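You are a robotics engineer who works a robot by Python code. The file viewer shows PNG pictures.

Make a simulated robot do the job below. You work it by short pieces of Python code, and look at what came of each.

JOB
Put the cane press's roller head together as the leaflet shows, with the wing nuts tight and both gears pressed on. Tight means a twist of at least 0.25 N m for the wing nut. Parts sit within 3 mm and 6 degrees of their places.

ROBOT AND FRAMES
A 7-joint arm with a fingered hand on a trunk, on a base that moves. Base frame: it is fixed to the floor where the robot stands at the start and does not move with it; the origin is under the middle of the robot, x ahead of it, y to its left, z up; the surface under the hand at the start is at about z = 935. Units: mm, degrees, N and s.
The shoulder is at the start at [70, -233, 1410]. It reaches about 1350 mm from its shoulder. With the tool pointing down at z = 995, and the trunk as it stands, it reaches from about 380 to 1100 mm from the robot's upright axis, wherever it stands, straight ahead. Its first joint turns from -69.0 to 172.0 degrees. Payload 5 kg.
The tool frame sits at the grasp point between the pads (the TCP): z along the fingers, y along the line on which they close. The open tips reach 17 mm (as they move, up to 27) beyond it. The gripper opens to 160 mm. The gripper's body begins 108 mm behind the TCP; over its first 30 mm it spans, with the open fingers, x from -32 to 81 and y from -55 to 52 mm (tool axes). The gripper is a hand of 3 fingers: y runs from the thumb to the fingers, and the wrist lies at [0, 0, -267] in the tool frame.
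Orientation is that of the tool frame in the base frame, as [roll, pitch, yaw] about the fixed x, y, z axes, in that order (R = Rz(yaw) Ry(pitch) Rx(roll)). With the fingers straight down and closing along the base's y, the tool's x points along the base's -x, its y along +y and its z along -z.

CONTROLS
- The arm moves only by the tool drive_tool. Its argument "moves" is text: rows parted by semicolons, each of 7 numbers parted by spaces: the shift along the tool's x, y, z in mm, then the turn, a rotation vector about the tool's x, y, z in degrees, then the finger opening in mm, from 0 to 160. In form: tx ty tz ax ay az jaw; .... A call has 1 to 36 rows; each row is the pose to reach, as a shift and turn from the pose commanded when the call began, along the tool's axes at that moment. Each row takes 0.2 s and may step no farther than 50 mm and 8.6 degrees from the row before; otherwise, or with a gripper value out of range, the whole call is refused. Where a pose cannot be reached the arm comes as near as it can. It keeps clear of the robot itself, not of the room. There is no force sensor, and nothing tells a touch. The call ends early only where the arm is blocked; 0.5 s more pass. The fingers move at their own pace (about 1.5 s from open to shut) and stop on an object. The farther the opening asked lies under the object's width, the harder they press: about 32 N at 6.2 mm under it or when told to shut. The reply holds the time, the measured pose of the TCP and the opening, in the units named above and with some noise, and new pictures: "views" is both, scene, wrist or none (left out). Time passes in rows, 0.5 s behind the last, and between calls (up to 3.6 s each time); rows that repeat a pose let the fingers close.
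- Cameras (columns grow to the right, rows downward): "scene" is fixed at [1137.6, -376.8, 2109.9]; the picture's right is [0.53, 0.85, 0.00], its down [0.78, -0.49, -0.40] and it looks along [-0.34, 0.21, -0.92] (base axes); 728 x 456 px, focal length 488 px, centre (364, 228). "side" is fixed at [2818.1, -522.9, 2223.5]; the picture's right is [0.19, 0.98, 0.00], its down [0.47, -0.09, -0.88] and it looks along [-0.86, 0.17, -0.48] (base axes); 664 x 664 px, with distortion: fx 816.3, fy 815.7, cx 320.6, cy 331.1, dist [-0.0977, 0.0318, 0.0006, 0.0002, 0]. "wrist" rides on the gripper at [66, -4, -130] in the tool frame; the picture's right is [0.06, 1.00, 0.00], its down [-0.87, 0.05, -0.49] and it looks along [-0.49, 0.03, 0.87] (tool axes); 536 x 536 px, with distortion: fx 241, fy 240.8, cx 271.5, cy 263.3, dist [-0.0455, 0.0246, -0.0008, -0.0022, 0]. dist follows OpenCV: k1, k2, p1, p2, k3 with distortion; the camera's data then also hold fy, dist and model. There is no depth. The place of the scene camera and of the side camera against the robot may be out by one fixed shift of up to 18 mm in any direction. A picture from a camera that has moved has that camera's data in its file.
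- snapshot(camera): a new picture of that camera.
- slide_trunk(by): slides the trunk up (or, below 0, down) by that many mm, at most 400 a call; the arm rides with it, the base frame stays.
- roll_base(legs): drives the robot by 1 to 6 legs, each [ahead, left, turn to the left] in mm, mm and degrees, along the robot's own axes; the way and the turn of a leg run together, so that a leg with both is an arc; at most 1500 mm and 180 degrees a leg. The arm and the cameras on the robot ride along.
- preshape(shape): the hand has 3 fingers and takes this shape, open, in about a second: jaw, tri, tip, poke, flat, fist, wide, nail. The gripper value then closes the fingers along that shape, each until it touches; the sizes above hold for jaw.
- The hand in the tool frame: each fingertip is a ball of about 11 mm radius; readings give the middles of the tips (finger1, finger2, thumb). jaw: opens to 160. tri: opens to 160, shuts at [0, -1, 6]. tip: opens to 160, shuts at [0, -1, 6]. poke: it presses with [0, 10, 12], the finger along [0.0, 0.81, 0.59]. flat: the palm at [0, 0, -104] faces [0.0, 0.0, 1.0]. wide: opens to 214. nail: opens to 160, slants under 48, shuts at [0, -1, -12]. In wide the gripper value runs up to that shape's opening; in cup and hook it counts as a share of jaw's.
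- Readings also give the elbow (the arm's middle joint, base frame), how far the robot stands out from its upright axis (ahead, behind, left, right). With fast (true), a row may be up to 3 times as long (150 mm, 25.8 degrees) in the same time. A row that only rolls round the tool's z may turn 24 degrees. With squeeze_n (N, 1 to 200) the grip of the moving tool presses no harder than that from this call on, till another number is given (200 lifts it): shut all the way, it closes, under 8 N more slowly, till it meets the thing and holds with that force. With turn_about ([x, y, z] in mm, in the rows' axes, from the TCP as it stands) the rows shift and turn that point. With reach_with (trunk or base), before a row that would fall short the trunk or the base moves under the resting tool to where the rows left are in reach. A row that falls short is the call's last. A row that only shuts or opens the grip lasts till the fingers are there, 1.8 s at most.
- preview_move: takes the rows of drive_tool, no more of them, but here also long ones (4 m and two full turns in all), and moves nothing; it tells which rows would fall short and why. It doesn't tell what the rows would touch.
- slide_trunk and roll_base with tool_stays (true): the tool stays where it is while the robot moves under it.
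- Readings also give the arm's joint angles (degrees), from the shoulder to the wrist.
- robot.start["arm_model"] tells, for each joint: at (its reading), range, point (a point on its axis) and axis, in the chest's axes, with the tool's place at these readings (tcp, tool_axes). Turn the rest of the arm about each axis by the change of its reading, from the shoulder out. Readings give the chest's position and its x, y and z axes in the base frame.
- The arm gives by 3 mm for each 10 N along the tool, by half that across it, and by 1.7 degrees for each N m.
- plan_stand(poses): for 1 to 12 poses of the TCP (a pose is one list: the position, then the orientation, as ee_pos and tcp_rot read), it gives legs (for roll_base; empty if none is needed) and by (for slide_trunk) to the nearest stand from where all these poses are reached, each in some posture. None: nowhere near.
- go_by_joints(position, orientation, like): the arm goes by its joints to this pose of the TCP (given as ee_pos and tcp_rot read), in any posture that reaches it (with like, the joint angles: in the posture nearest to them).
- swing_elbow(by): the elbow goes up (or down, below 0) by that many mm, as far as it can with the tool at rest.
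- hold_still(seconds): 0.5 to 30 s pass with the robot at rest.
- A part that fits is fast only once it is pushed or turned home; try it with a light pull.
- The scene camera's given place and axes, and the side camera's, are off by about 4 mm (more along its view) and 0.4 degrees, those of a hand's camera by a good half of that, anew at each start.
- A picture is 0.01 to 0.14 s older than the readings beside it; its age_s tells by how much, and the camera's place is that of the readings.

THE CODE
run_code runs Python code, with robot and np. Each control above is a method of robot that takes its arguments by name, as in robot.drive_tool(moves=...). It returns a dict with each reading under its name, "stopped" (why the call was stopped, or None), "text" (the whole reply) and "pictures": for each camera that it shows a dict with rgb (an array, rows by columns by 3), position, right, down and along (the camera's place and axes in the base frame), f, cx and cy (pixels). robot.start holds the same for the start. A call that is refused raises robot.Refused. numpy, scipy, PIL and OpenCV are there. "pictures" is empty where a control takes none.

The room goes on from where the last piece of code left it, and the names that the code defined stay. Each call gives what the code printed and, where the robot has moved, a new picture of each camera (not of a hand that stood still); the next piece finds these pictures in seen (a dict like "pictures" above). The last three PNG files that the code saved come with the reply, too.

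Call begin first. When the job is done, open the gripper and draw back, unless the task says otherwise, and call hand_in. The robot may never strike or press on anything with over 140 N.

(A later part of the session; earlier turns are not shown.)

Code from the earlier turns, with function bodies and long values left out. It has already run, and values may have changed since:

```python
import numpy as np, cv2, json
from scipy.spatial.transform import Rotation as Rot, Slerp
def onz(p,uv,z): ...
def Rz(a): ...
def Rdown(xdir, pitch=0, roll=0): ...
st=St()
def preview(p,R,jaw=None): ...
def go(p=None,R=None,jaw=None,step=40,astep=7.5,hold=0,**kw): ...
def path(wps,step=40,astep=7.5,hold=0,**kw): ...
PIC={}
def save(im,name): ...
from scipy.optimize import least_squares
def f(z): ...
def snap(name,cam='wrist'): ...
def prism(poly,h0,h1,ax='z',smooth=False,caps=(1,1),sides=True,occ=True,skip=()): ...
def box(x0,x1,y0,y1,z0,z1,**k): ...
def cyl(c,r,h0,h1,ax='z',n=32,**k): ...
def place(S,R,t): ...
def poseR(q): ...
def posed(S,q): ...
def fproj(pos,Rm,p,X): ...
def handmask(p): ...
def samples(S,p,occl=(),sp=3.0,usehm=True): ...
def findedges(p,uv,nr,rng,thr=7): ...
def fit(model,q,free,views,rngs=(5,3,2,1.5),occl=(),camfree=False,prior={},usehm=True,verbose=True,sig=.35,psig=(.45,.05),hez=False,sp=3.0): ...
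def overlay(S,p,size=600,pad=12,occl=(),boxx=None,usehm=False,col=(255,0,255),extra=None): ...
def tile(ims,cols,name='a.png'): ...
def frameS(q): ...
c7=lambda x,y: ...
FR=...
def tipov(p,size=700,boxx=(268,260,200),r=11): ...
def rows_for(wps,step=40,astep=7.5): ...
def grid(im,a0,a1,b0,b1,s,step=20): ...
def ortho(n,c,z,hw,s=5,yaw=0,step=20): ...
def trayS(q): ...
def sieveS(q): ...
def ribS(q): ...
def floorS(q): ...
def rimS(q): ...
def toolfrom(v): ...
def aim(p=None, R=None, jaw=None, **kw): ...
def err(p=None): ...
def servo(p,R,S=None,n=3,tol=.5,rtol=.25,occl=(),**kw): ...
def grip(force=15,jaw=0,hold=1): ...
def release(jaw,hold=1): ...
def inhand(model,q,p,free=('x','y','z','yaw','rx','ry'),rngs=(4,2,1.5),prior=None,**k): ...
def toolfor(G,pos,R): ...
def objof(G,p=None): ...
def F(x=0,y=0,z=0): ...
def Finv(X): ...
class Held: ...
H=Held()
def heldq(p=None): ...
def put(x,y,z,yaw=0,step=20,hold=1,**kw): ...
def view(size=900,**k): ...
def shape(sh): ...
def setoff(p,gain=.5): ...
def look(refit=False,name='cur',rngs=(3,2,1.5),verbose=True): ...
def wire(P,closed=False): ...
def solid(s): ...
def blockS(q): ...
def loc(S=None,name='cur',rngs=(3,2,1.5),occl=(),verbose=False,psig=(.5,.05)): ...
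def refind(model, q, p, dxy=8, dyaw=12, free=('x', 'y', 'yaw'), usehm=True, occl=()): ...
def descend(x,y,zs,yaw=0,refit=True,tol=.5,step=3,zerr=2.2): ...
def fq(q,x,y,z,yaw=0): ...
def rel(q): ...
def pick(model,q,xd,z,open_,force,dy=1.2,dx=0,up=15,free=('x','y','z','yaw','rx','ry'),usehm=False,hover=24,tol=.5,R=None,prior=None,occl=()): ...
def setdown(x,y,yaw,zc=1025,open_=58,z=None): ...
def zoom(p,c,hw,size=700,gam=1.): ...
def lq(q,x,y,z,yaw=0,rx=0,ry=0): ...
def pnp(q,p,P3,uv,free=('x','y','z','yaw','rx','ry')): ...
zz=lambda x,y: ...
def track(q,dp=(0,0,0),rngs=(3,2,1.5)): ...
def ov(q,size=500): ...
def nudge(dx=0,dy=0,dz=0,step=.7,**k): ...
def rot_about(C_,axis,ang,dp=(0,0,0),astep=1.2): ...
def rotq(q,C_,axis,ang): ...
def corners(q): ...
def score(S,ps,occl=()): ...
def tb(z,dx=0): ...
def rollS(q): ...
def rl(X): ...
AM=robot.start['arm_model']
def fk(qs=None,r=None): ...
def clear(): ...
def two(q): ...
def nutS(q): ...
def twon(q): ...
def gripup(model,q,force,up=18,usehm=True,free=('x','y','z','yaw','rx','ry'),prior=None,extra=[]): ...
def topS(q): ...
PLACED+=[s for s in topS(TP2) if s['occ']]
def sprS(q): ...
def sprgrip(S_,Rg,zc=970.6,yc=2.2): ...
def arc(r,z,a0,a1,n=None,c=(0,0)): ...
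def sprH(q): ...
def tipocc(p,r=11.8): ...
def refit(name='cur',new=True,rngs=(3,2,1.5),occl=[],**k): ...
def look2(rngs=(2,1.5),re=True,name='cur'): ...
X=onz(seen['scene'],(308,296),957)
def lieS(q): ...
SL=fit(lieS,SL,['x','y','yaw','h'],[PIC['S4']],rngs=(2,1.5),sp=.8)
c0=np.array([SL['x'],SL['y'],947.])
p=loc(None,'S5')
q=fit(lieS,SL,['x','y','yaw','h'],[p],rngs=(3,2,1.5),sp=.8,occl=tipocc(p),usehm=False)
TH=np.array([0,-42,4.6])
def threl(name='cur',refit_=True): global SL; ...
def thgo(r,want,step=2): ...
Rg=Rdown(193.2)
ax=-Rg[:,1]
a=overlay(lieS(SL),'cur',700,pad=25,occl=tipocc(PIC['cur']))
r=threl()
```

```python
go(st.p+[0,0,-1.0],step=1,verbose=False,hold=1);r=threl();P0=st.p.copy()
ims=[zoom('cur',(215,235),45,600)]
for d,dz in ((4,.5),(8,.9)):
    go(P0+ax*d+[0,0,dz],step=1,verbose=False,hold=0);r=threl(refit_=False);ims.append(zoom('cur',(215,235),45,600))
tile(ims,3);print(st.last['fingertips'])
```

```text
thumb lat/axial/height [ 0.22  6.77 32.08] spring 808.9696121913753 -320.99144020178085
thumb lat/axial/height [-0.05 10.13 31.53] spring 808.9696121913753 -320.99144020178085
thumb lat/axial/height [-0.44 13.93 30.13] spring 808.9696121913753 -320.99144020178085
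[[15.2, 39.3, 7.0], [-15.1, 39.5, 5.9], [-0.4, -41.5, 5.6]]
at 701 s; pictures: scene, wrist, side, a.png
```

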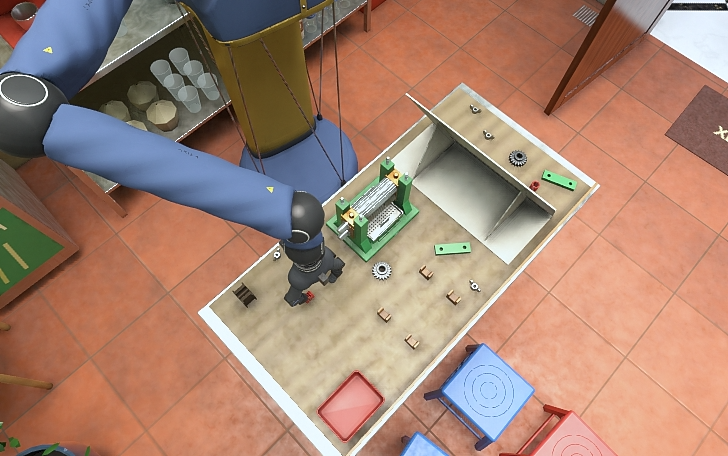

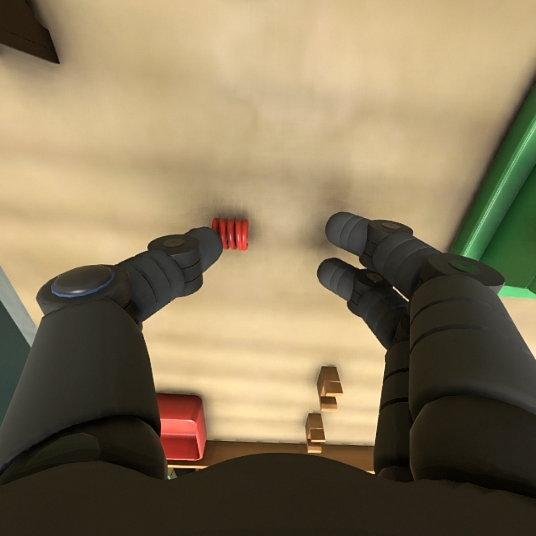

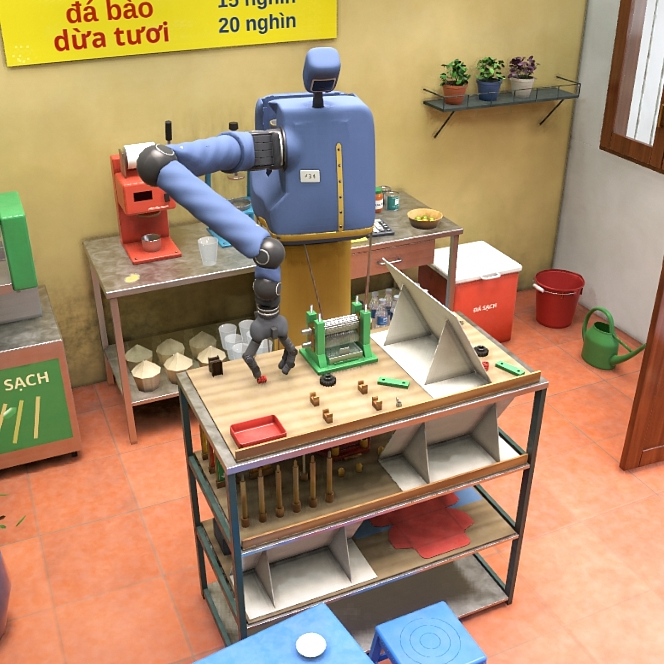

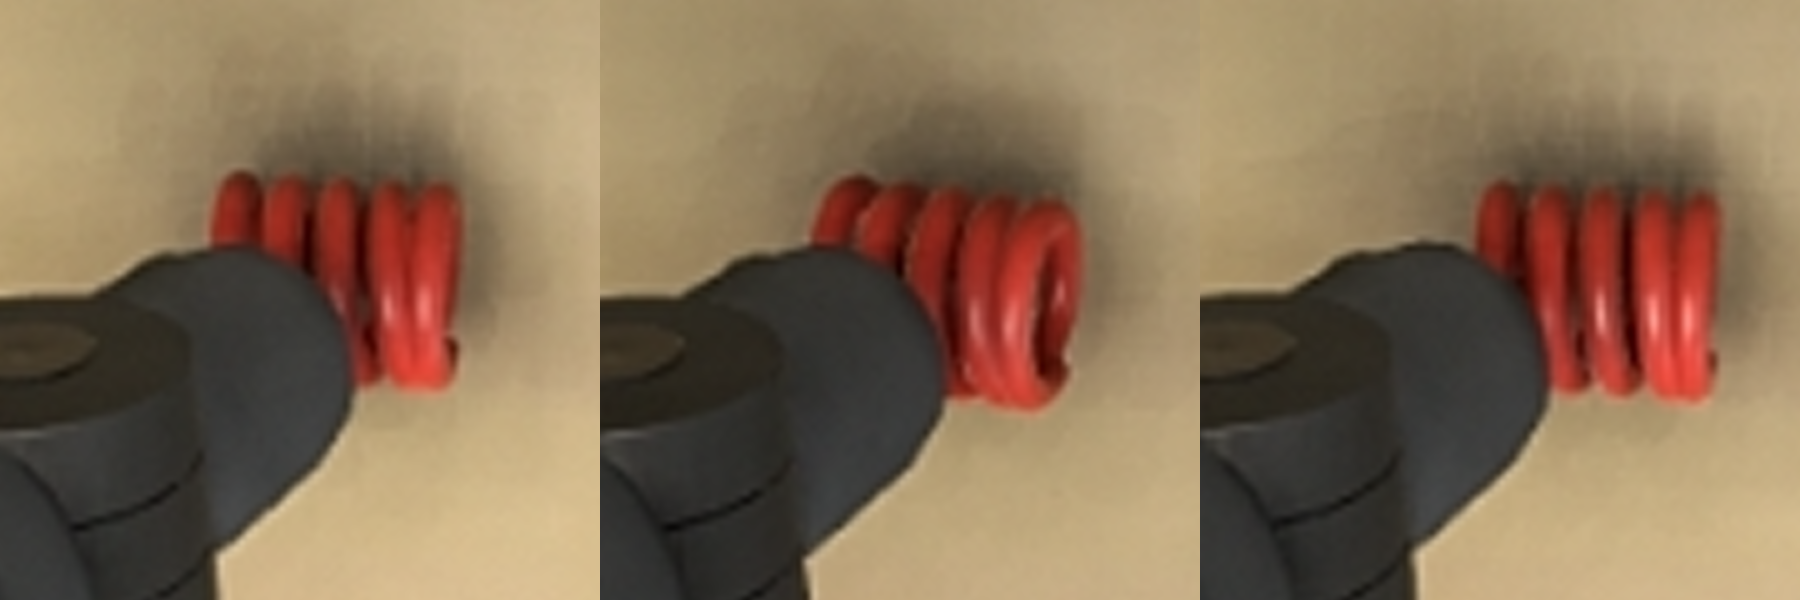

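```python
go(st.p+[0,0,7],step=3,verbose=False,hold=1)
r=threl();thgo(r,(0,8.3,35),3)
rs=[]
for i in range(3):
    robot.hold_still(seconds=.5);st.last=robot.drive_tool(moves='0 0 0 0 0 0 60');rs.append(threl())
r=np.mean(rs,0);print(r)
thgo(r,(0,8.3,30.2),2);r=threl();ims=[zoom('cur',(225,235),55,600)]
P0=st.p.copy();s0=2.5;w=[]
for th in np.radians([12,24,36,48,60,72]):
    s_=s0+10*th;w.append(P0+ax*(s0-s_*np.cos(th)+31*np.sin(th))+[0,0,s_*np.sin(th)+31*np.cos(th)-31])
w+=[w[-1]+ax*6,w[-1]+ax*14]
print(np.round([((x-P0)@ax,(x-P0)[2]) for x in w],1))
path([(x,) for x in w],step=9,verbose=False,hold=2)
loc(None);ims.append(zoom('cur',(235,235),55,600));tile(ims,2)
```

```text
thumb lat/axial/height [ 1.21 13.66 37.67] spring 809.7315707183724 -321.1494139979122
thumb lat/axial/height [-0.66  8.77 36.37] spring 809.0498829097544 -322.13246676695064
thumb lat/axial/height [-0.63  8.81 36.37] spring 809.066149006145 -322.13533740120664
thumb lat/axial/height [-0.66  8.76 36.37] spring 809.0558465620278 -322.18562207159124
[-0.65  8.78 36.37]
thumb lat/axial/height [ 0.    8.67 29.45] spring 809.6966141223054 -321.4341279148723
[[ 4.5  0.3]
 [ 9.   0. ]
 [13.6 -0.8]
 [18.3 -2.2]
 [22.9 -4.3]
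 [27.3 -7.1]
 [33.3 -7.1]
 [41.3 -7.1]]
at 709 s; pictures: scene, wrist, side, a.png
```

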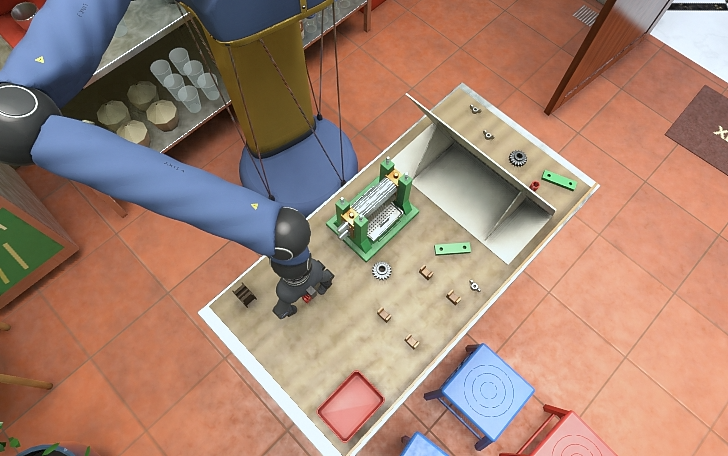

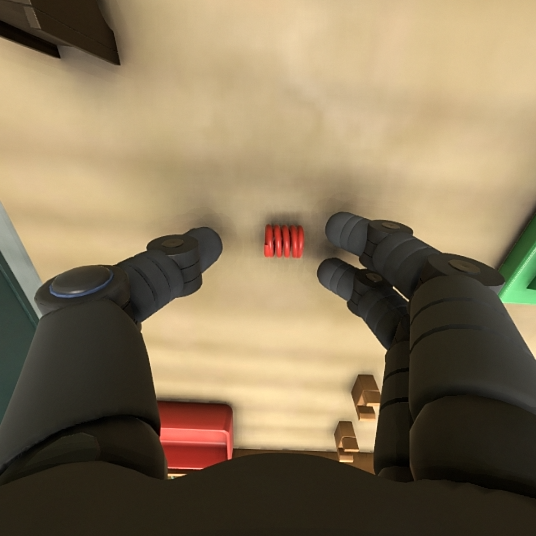

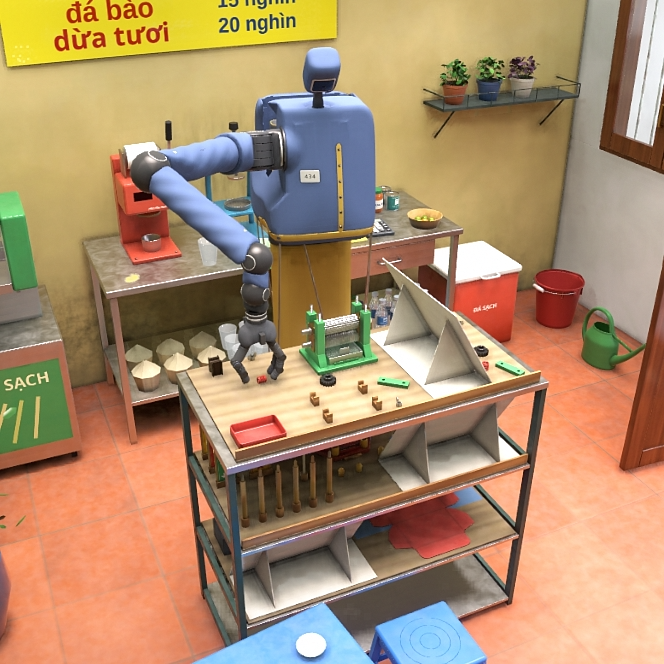

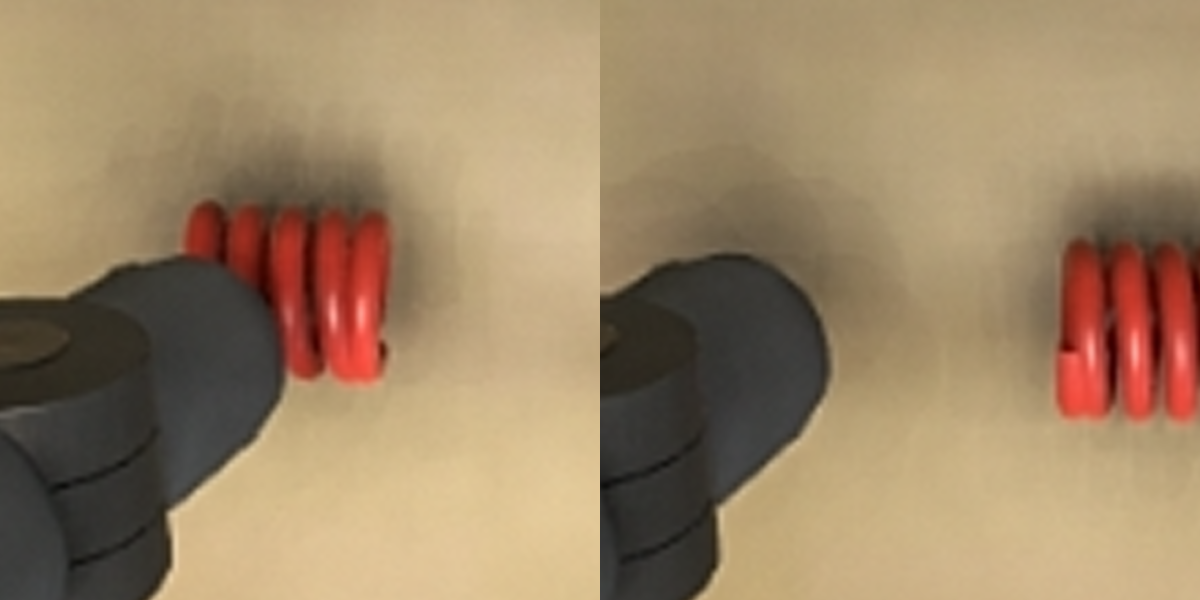

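```python
go(st.p+[0,0,18],step=6,verbose=False)
go(st.p-ax*42,step=14,verbose=False,hold=1)
r=threl();thgo(r,(0,7.5,35),3);r=threl();thgo(r,(0,7.5,32),3);r=threl()
thgo(r,(0,7.5,28.2),2);r=threl();ims=[zoom('cur',(225,235),50,450)]
P0=st.p.copy();s0=3.;w=[]
for th in np.radians([12,24,36,48,60,72]):
    s_=s0+9*th;w.append(P0+ax*(s0-s_*np.cos(th)+30*np.sin(th))+[0,0,s_*np.sin(th)+30*np.cos(th)-30])
for k,x in enumerate(w):
    go(x,step=9,verbose=False);threl('U%d'%k,refit_=False);ims.append(zoom('cur',(225,235),50,450))
go(w[-1]+ax*15,step=6,verbose=False,hold=1);loc(None);ims.append(zoom('cur',(245,235),50,450));tile(ims,4)
```

```text
thumb lat/axial/height [-1.06  6.81 40.25] spring 808.7610476334582 -322.9011187377652
thumb lat/axial/height [ 1.01  7.39 35.25] spring 808.9811971211545 -322.6087380051327
thumb lat/axial/height [-0.36  7.85 31.78] spring 809.5431199131804 -321.77117771504857
thumb lat/axial/height [-0.21  7.87 29.49] spring 808.6933793557603 -322.404756624251
thumb lat/axial/height [-1.15 12.15 29.14] spring 808.6933793557603 -322.404756624251
thumb lat/axial/height [-1.44 14.94 28.65] spring 808.6933793557603 -322.404756624251
thumb lat/axial/height [-0.37 19.93 28.6 ] spring 808.6933793557603 -322.404756624251
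thumb lat/axial/height [-0.44 25.6  25.77] spring 808.6933793557603 -322.404756624251
thumb lat/axial/height [-0.34 28.98 23.1 ] spring 808.6933793557603 -322.404756624251
thumb lat/axial/height [-0.14 34.73 21.13] spring 808.6933793557603 -322.404756624251
at 719 s; pictures: scene, wrist, side, a.png
```

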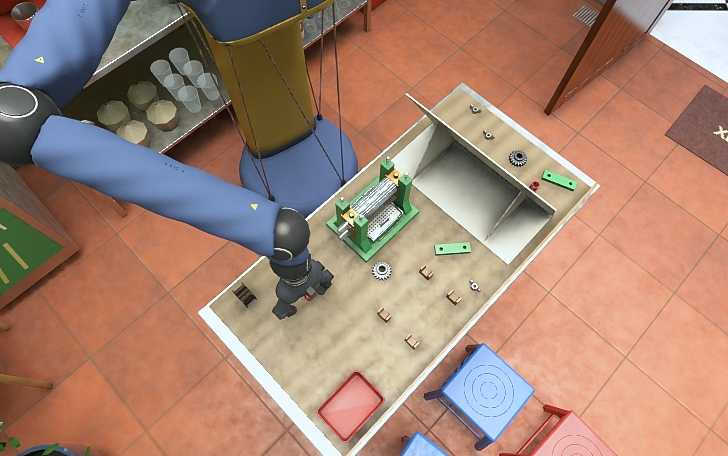

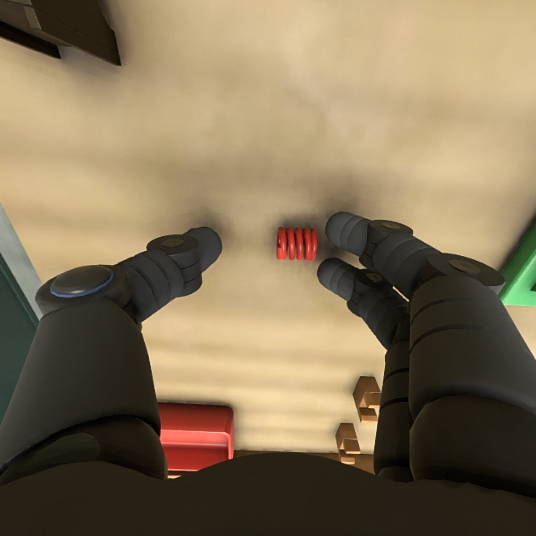

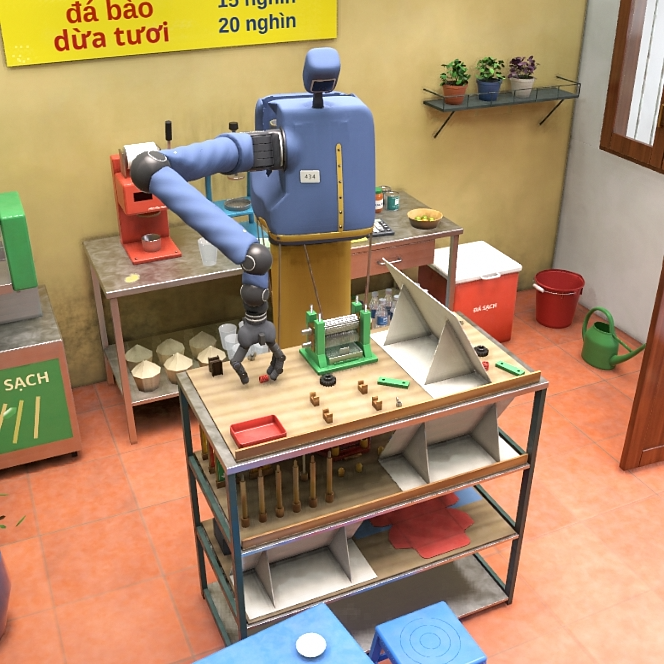

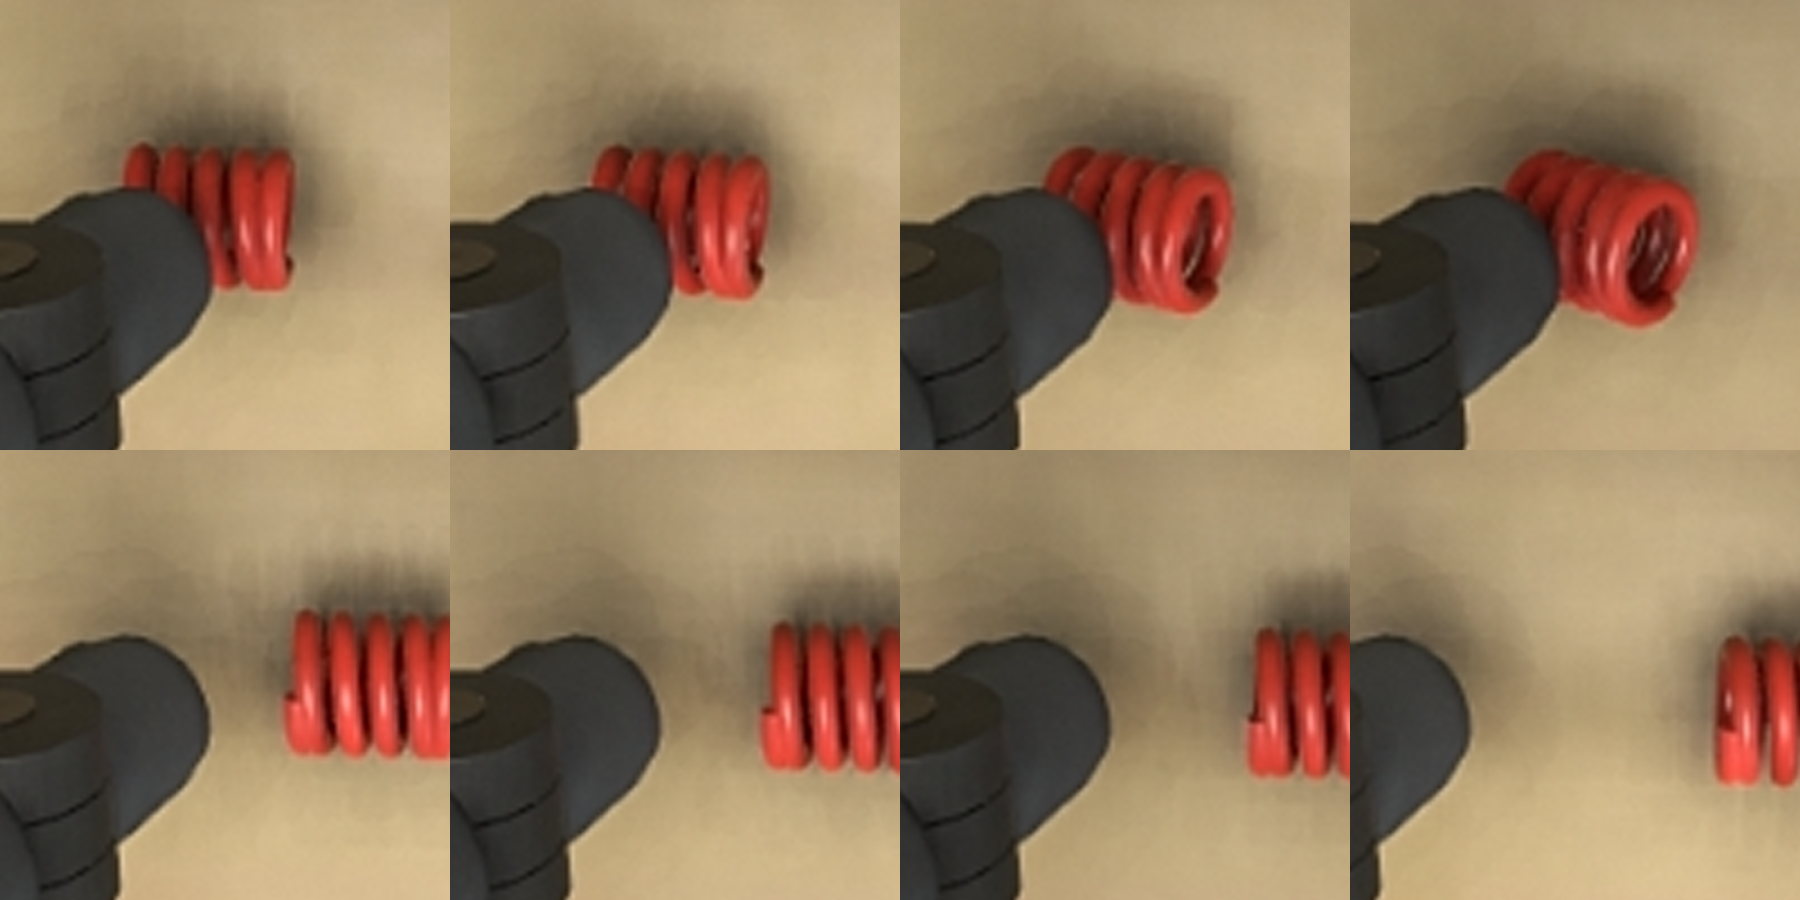

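```python
def helS(q):
    L=q['h']/2;ro=q['ro'];w=1.75
    S=[cyl((0,0),ro,L-w-.3,L-w+.3,'y',caps=(0,0),n=32),cyl((0,0),ro,-L+w-.3,-L+w+.3,'y',caps=(0,0),n=32),solid(cyl((0,0),ro-.4,-L+w,L-w,'y',n=24))]
    a=np.arange(25)*np.pi/12;S.append(wire(np.c_[(ro-w)*np.cos(a),np.full(25,L),(ro-w)*np.sin(a)]))
    S.append(wire([(ro,-L+w,0),(ro,L-w,0)]));S.append(wire([(-ro,-L+w,0),(-ro,L-w,0)]))
    return posed(S,q)
def tilted(q,th,sl=0):
    t=np.radians(th);piv=np.array([q['x'],q['y'],947.])+ax*(11+sl)
    c=piv+ax*(-11*np.cos(t)+10.5*np.sin(t))+[0,0,11*np.sin(t)+10.5*np.cos(t)]
    return dict(q,x=c[0],y=c[1],z=c[2],rx=th,ry=0)
ims=[]
for n,ths in (('U0',(6,10)),('U1',(16,22)),('U2',(28,34))):
    for th in ths: ims.append(overlay(helS(tilted(SL,th)),n,600,boxx=(230,238,32)))
tile([ims[i] for i in (0,2,4,1,3,5)],3)
```

```text
at 719 s; pictures: a.png
```

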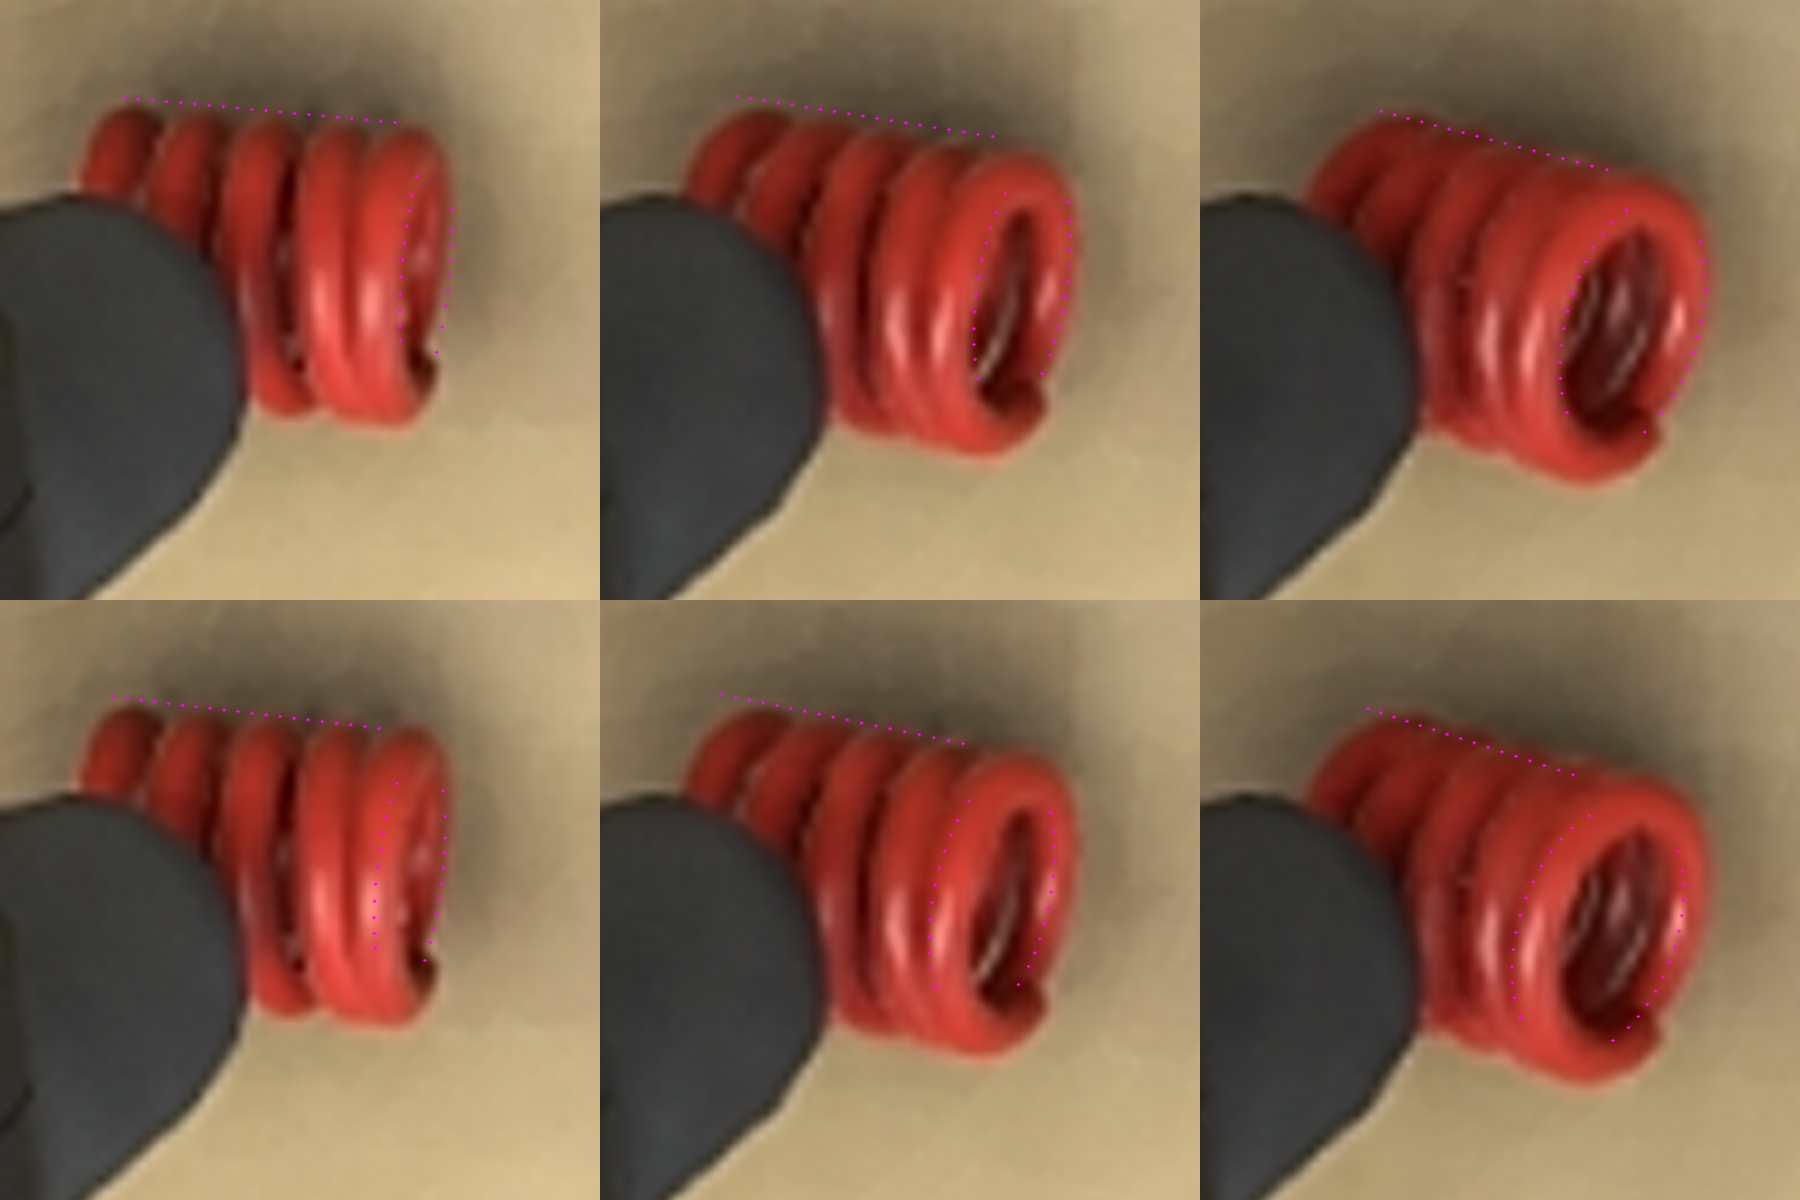

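```python
def tumble(a0,s0,h0=28.4,pics=False):
    r=threl();thgo(r,(0,a0,35),3);r=threl();thgo(r,(0,a0,32),3);r=threl()
    thgo(r,(0,a0,h0),2);r=threl();ims=[zoom('cur',(225,235),50,450)]
    P0=st.p.copy();w=[]
    for th in np.radians([12,24,36,48,60,72]):
        s_=s0+9*th;w.append(P0+ax*(s0-s_*np.cos(th)+29.5*np.sin(th))+[0,0,s_*np.sin(th)+29.5*np.cos(th)-29.5])
    if pics:
        for k,x in enumerate(w):
            go(x,step=9,verbose=False);threl('U%d'%k,refit_=False);ims.append(zoom('cur',(225,235),50,450))
        go(w[-1]+ax*15,step=6,verbose=False,hold=1)
    else: path([(x,) for x in w+[w[-1]+ax*6,w[-1]+ax*14]],step=9,verbose=False,hold=2)
    loc(None);ims.append(zoom('cur',(255,235),50,450));tile(ims,min(4,len(ims)))
go(st.p+[0,0,20],step=6,verbose=False)
SL['x']-=ax[0]*8;SL['y']-=ax[1]*8
go(st.p-ax*53,step=14,verbose=False,hold=1)
p=loc(None);SL=refind(lieS,SL,p,dxy=4,dyaw=6,usehm=False,occl=tipocc(p));print(SL)
a=overlay(lieS(SL),p,600,pad=25);save(a,'b.png')
if abs(SL['yaw']-13.2)<5: tumble(3.7,6.3)
```

```text
n 32 med 0.36 x=807.48(0.28) y=-315.01(0.15) yaw=14.48(1.20) 
{'x': 807.4845267952084, 'y': -315.01011147516175, 'z': 957.6, 'yaw': 14.478975463280765, 'h': 23.6, 'ro': 10.6}
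thumb lat/axial/height [ 1.22  3.13 41.39] spring 807.5421027635705 -314.9962086219707
thumb lat/axial/height [-0.44  4.87 34.76] spring 808.408027207177 -315.2654683945933
thumb lat/axial/height [-0.39  3.59 31.92] spring 807.0660125328063 -315.05527566362724
thumb lat/axial/height [-0.49  4.39 30.71] spring 807.263511715768 -315.253050374589
at 727 s; pictures: scene, wrist, side, b.png, a.png
```

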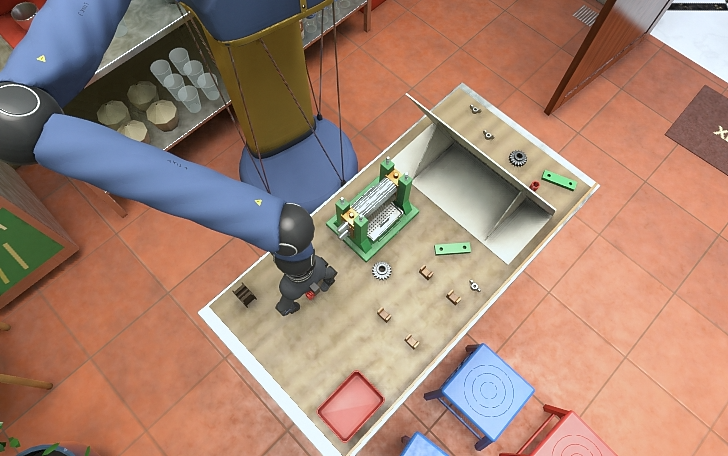

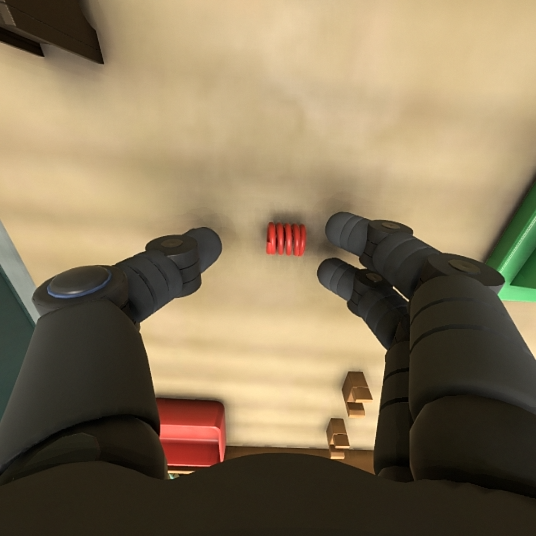

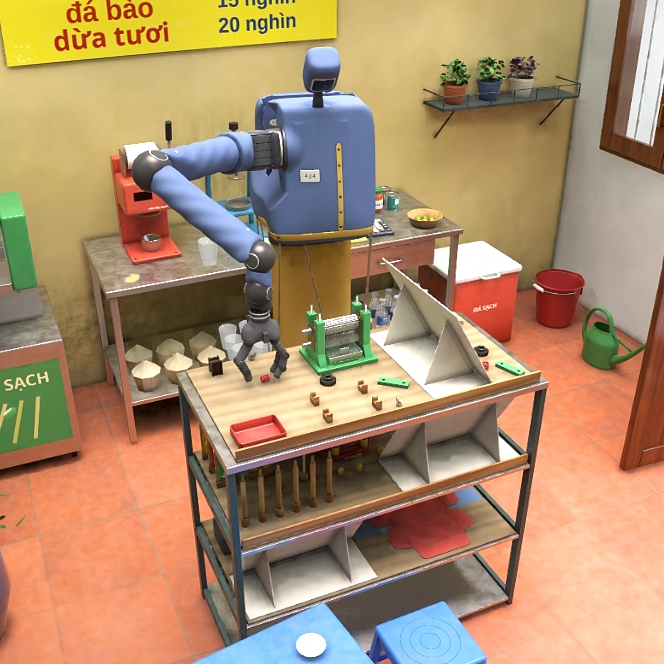

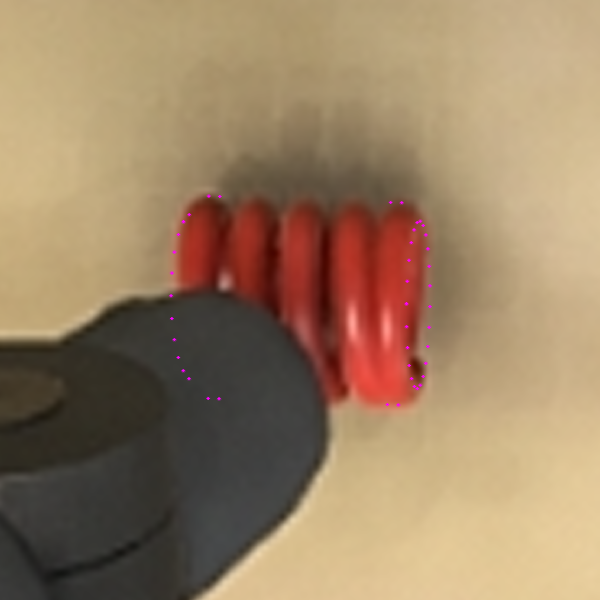

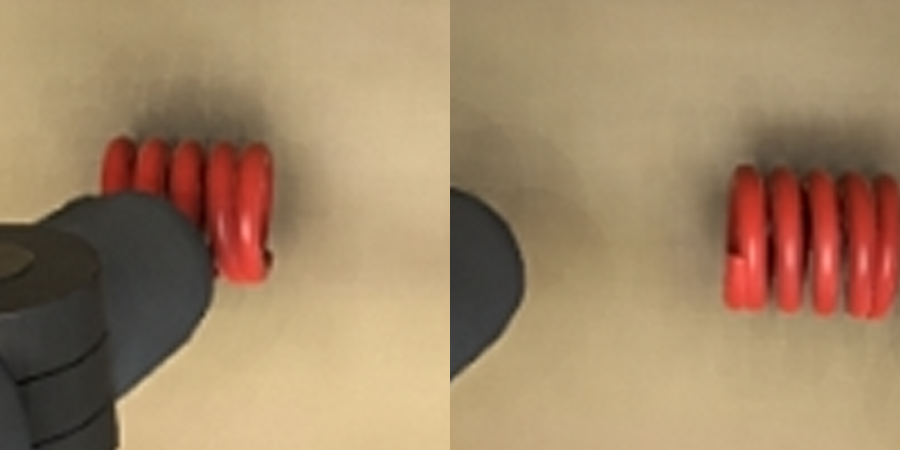

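```python
go(st.p+[0,0,18],step=6,verbose=False)
go(st.p-ax*42,step=14,verbose=False,hold=1)
p=loc(None);SL=refind(lieS,SL,p,dxy=4,dyaw=4,usehm=False,occl=tipocc(p));print(SL)
tumble(3.7,6.0,h0=26.8,pics=True)
```

```text
n 33 med 0.38 x=806.46(0.31) y=-310.51(0.14) yaw=12.15(1.14) 
{'x': 806.4643629334394, 'y': -310.51150068807857, 'z': 957.6, 'yaw': 12.145539924458394, 'h': 23.6, 'ro': 10.6}
thumb lat/axial/height [ 0.24  8.83 41.54] spring 806.4272223386498 -310.5236799863084
thumb lat/axial/height [ 0.02  3.52 35.44] spring 806.7275733352193 -310.99550496574824
thumb lat/axial/height [-0.05  4.4  31.54] spring 806.0437332910113 -310.3588687050167
thumb lat/axial/height [-0.54  4.25 30.55] spring 805.340585368109 -310.4372954914089
thumb lat/axial/height [-0.75  7.39 31.71] spring 805.340585368109 -310.4372954914089
thumb lat/axial/height [-0.5  12.16 29.33] spring 805.340585368109 -310.4372954914089
thumb lat/axial/height [-0.49 17.87 28.43] spring 805.340585368109 -310.4372954914089
thumb lat/axial/height [-1.08 22.98 28.55] spring 805.340585368109 -310.4372954914089
thumb lat/axial/height [-2.61 28.15 26.05] spring 805.340585368109 -310.4372954914089
thumb lat/axial/height [-1.6  33.79 23.84] spring 805.340585368109 -310.4372954914089
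at 738 s; pictures: scene, wrist, side, a.png
```

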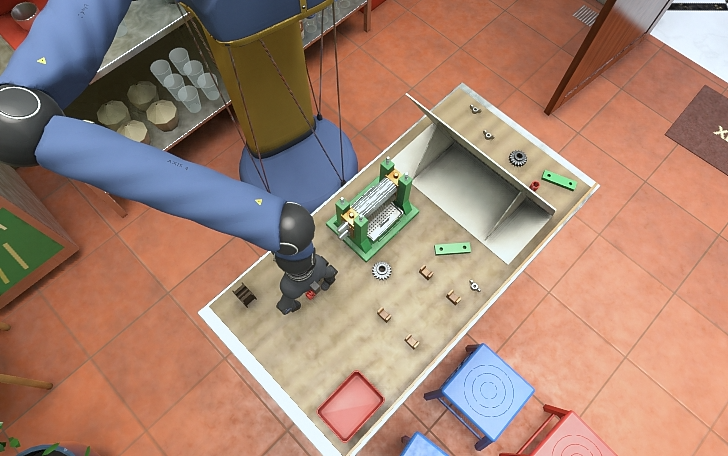

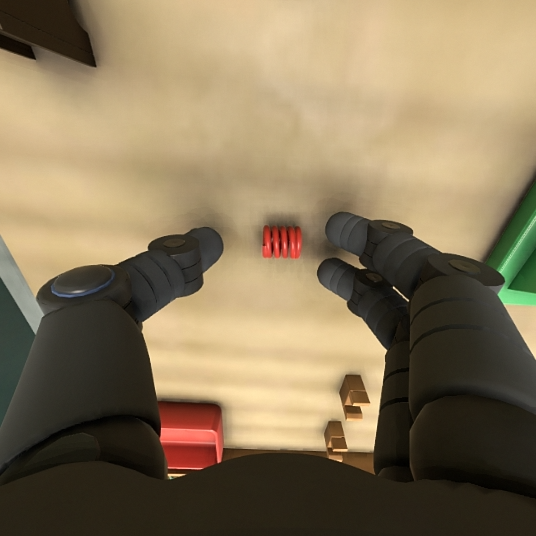

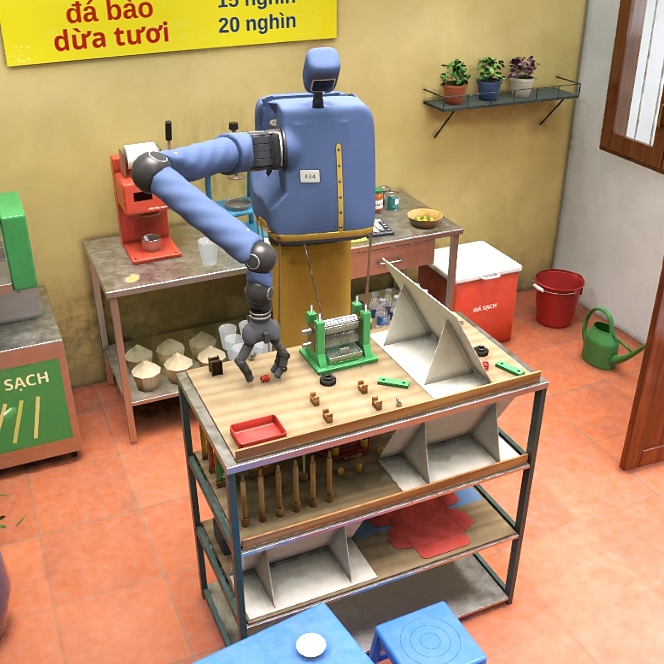

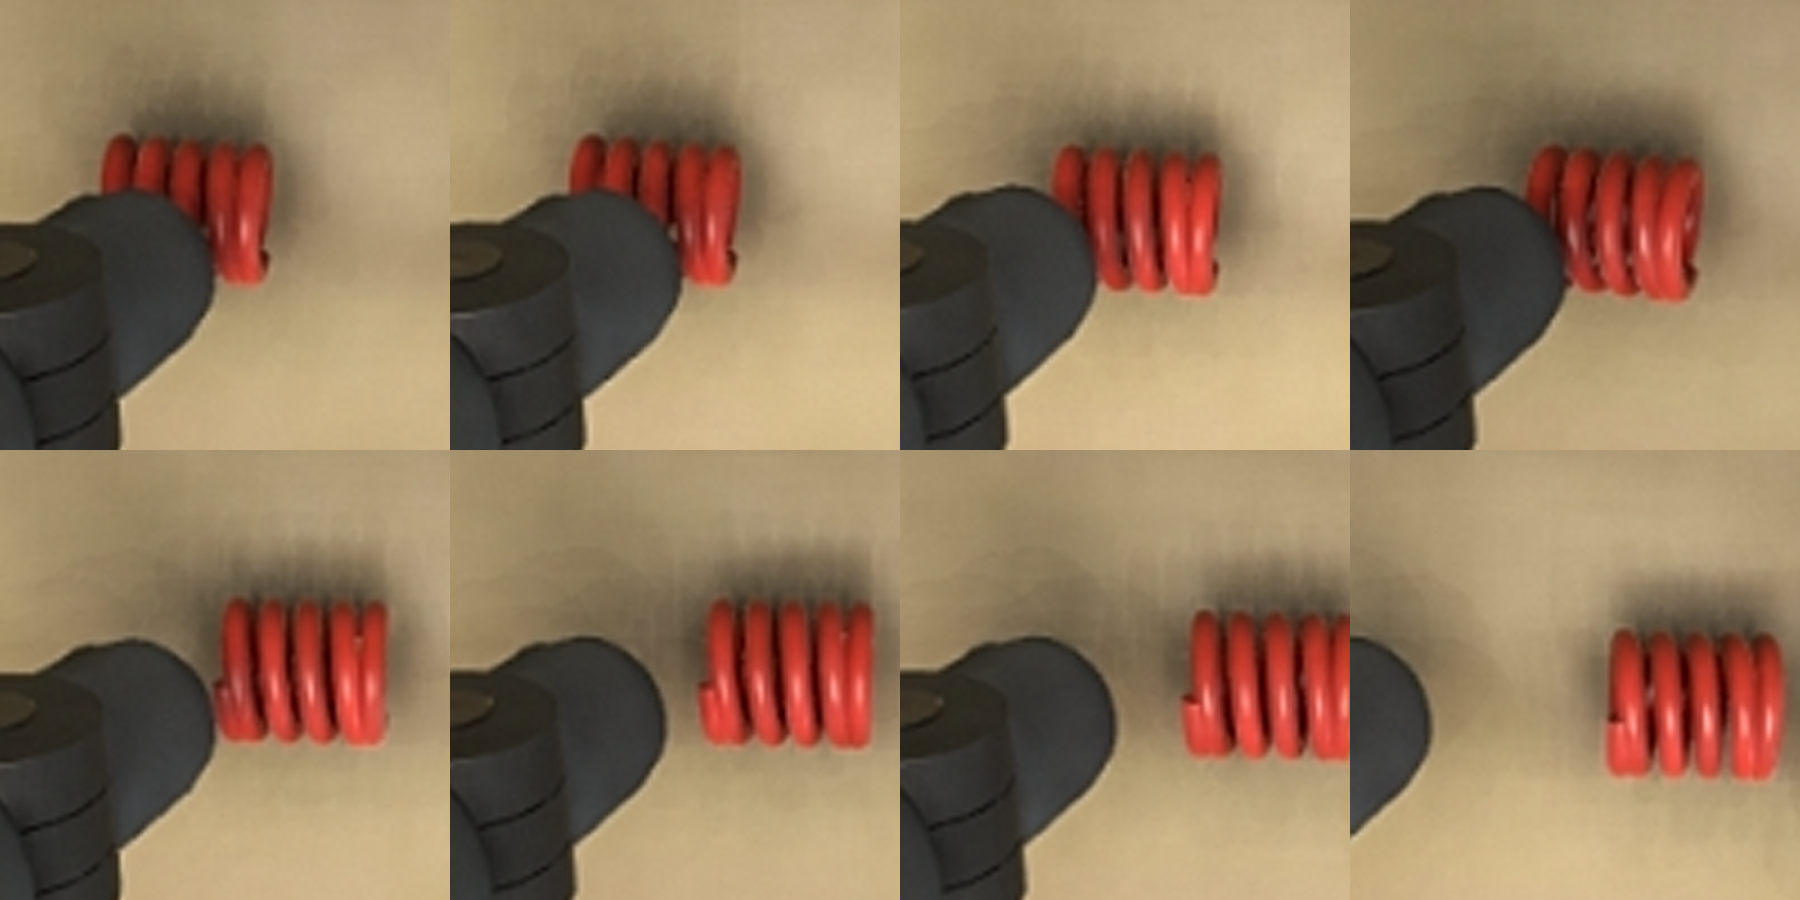

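```python
go(st.p+[0,0,40],step=12,verbose=False,hold=1);p=loc(None);SL=refind(lieS,SL,p,dxy=5,dyaw=6,usehm=False,occl=tipocc(p));print(SL)
def Rup(u,al):
    # tool orientation in which world-up is u (tool axes) and tool z has azimuth al
    u=np.array(u,float)/np.linalg.norm(u);h=np.array([0,0,1.])-u*u[2];h/=np.linalg.norm(h);n=np.cross(u,h)
    return Rz(al)@np.array([h,n,u])
RG=np.array(AM['range'])
def ik(p,R,q0=None,w=.02):
    q0=np.array(st.last['joint angles'] if q0 is None else q0,float);q0=np.clip(q0,RG[:,0]+1,RG[:,1]-1)
    def f(q):
        P,T=fk(q);return np.r_[(P[7]-p)/3,np.degrees(Rot.from_matrix(T@R.T).as_rotvec()),w*(q-q0)]
    s=least_squares(f,q0,bounds=(RG[:,0]+.5,RG[:,1]-.5));return s.x,np.abs(s.fun[:6]).max()
print(st.last['joint angles'],st.last['elbow'])
for al in (0,20,45,70,100,120):
    q=ik(np.array([830,-310,1000.]),Rdown(al+0.))[0] if al>40 else ik(np.array([830,-310,1000.]),Rdown(al+0.),[105,35,-120,90,-68,15,-140])[0]
    q,e=ik(np.array([830,-310,965.]),Rup((.866,.25,-.433),al),q);P,T=fk(q);print(al,np.round(q),round(e,2),np.round(P[3]),np.round(P[4]),np.round(P[5]))
```

```text
n 29 med 0.46 x=806.12(0.30) y=-311.49(0.19) yaw=14.31(1.34) 
{'x': 806.1242188066917, 'y': -311.49013649253385, 'z': 957.6, 'yaw': 14.307584291590608, 'h': 23.6, 'ro': 10.6}
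[107.2, 40.8, -123.1, 96.3, -67.0, 9.9, 40.7] [502.2, -577.9, 1535.0]
0 [ 100.   48. -146.  118.   12.  -60. -171.] 3.47 [ 461. -641. 1461.] [ 572. -373. 1149.] [ 599. -300. 1096.]
20 [ 106.   52. -146.  116.    3.  -38. -171.] 11.96 [ 425. -670. 1488.] [ 596. -417. 1191.] [ 629. -353. 1130.]
45 [ 61.  69. -90. 104.  -4.   4. 143.] 0.05 [ 276. -748. 1305.] [ 596. -534. 1124.] [ 660. -480. 1081.]
70 [ 71.  64. -99.  90. -14.  35. 132.] 0.03 [ 334. -726. 1326.] [ 685. -574. 1140.] [ 748. -536. 1081.]
100 [  80.   49. -106.   67.  -45.   66.   97.] 0.04 [ 459. -637. 1342.] [ 839. -553. 1169.] [ 872. -547. 1081.]
120 [  90.   33. -137.   54.  -35.   90.   88.] 0.07 [ 554. -525. 1395.] [ 910. -496. 1163.] [ 950. -518. 1081.]
at 739 s; pictures: scene, wrist, side
```

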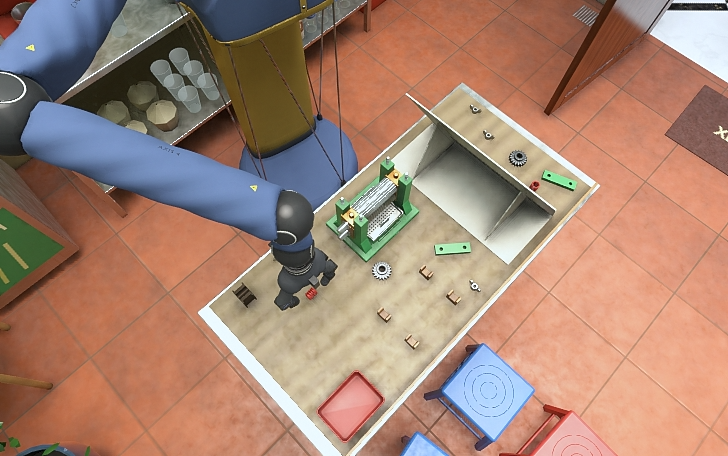

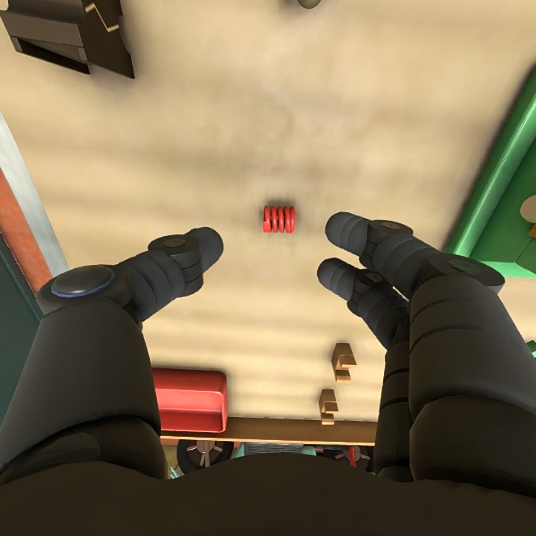

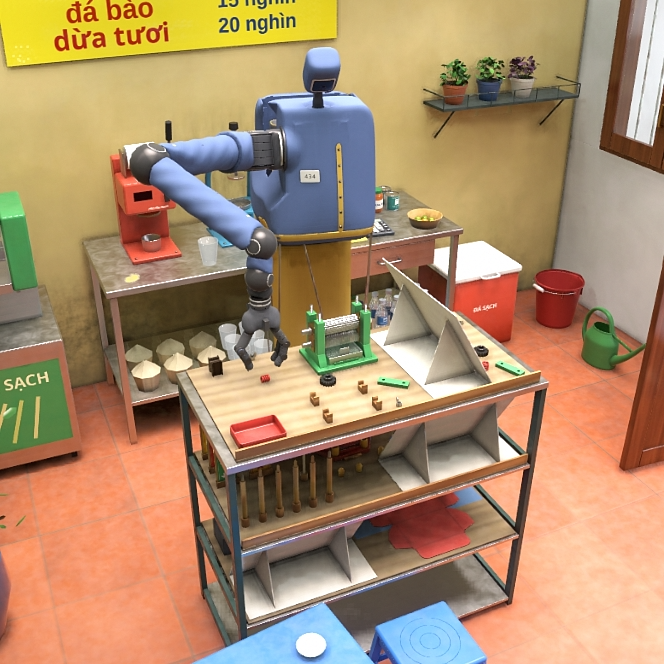

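```python
U=np.array([.866,.25,-.433]);RT=Rup(U,100)
go([815,-320,1020],Rdown(150),step=30,verbose=False)
go([830,-335,1020],Rdown(104),jaw=30,step=30,verbose=False);print(st.last['joint angles'])
r=preview([845,-340,995],RT)
go([845,-340,995],RT,step=20,astep=6,verbose=False,hold=1);print(st.last['joint angles'],st.last['elbow'],st.fail)
p=look(rngs=(5,3,1.5));save(overlay(frameS(FR)+lieS(SL),p,900,occl=PLACED,usehm=True),'a.png')
```

```text
[103.3, 42.1, -117.0, 91.6, -71.5, 8.9, 124.4]
every row is in reach
fingertips at the last pose, as now bent (base frame): [[863.0, -323.0, 1010.0], [873.0, -333.0, 983.0], [820.0, -344.0, 984.0]]
[82.8, 48.3, -107.8, 63.0, -51.1, 69.2, 91.4] [464.7, -629.1, 1364.4] False
 tool in frame [  68.96 -288.58   30.96] vis-read [0. 0. 0.] off [-0.68  0.4  -3.08]
at 746 s; pictures: scene, wrist, side, a.png
```

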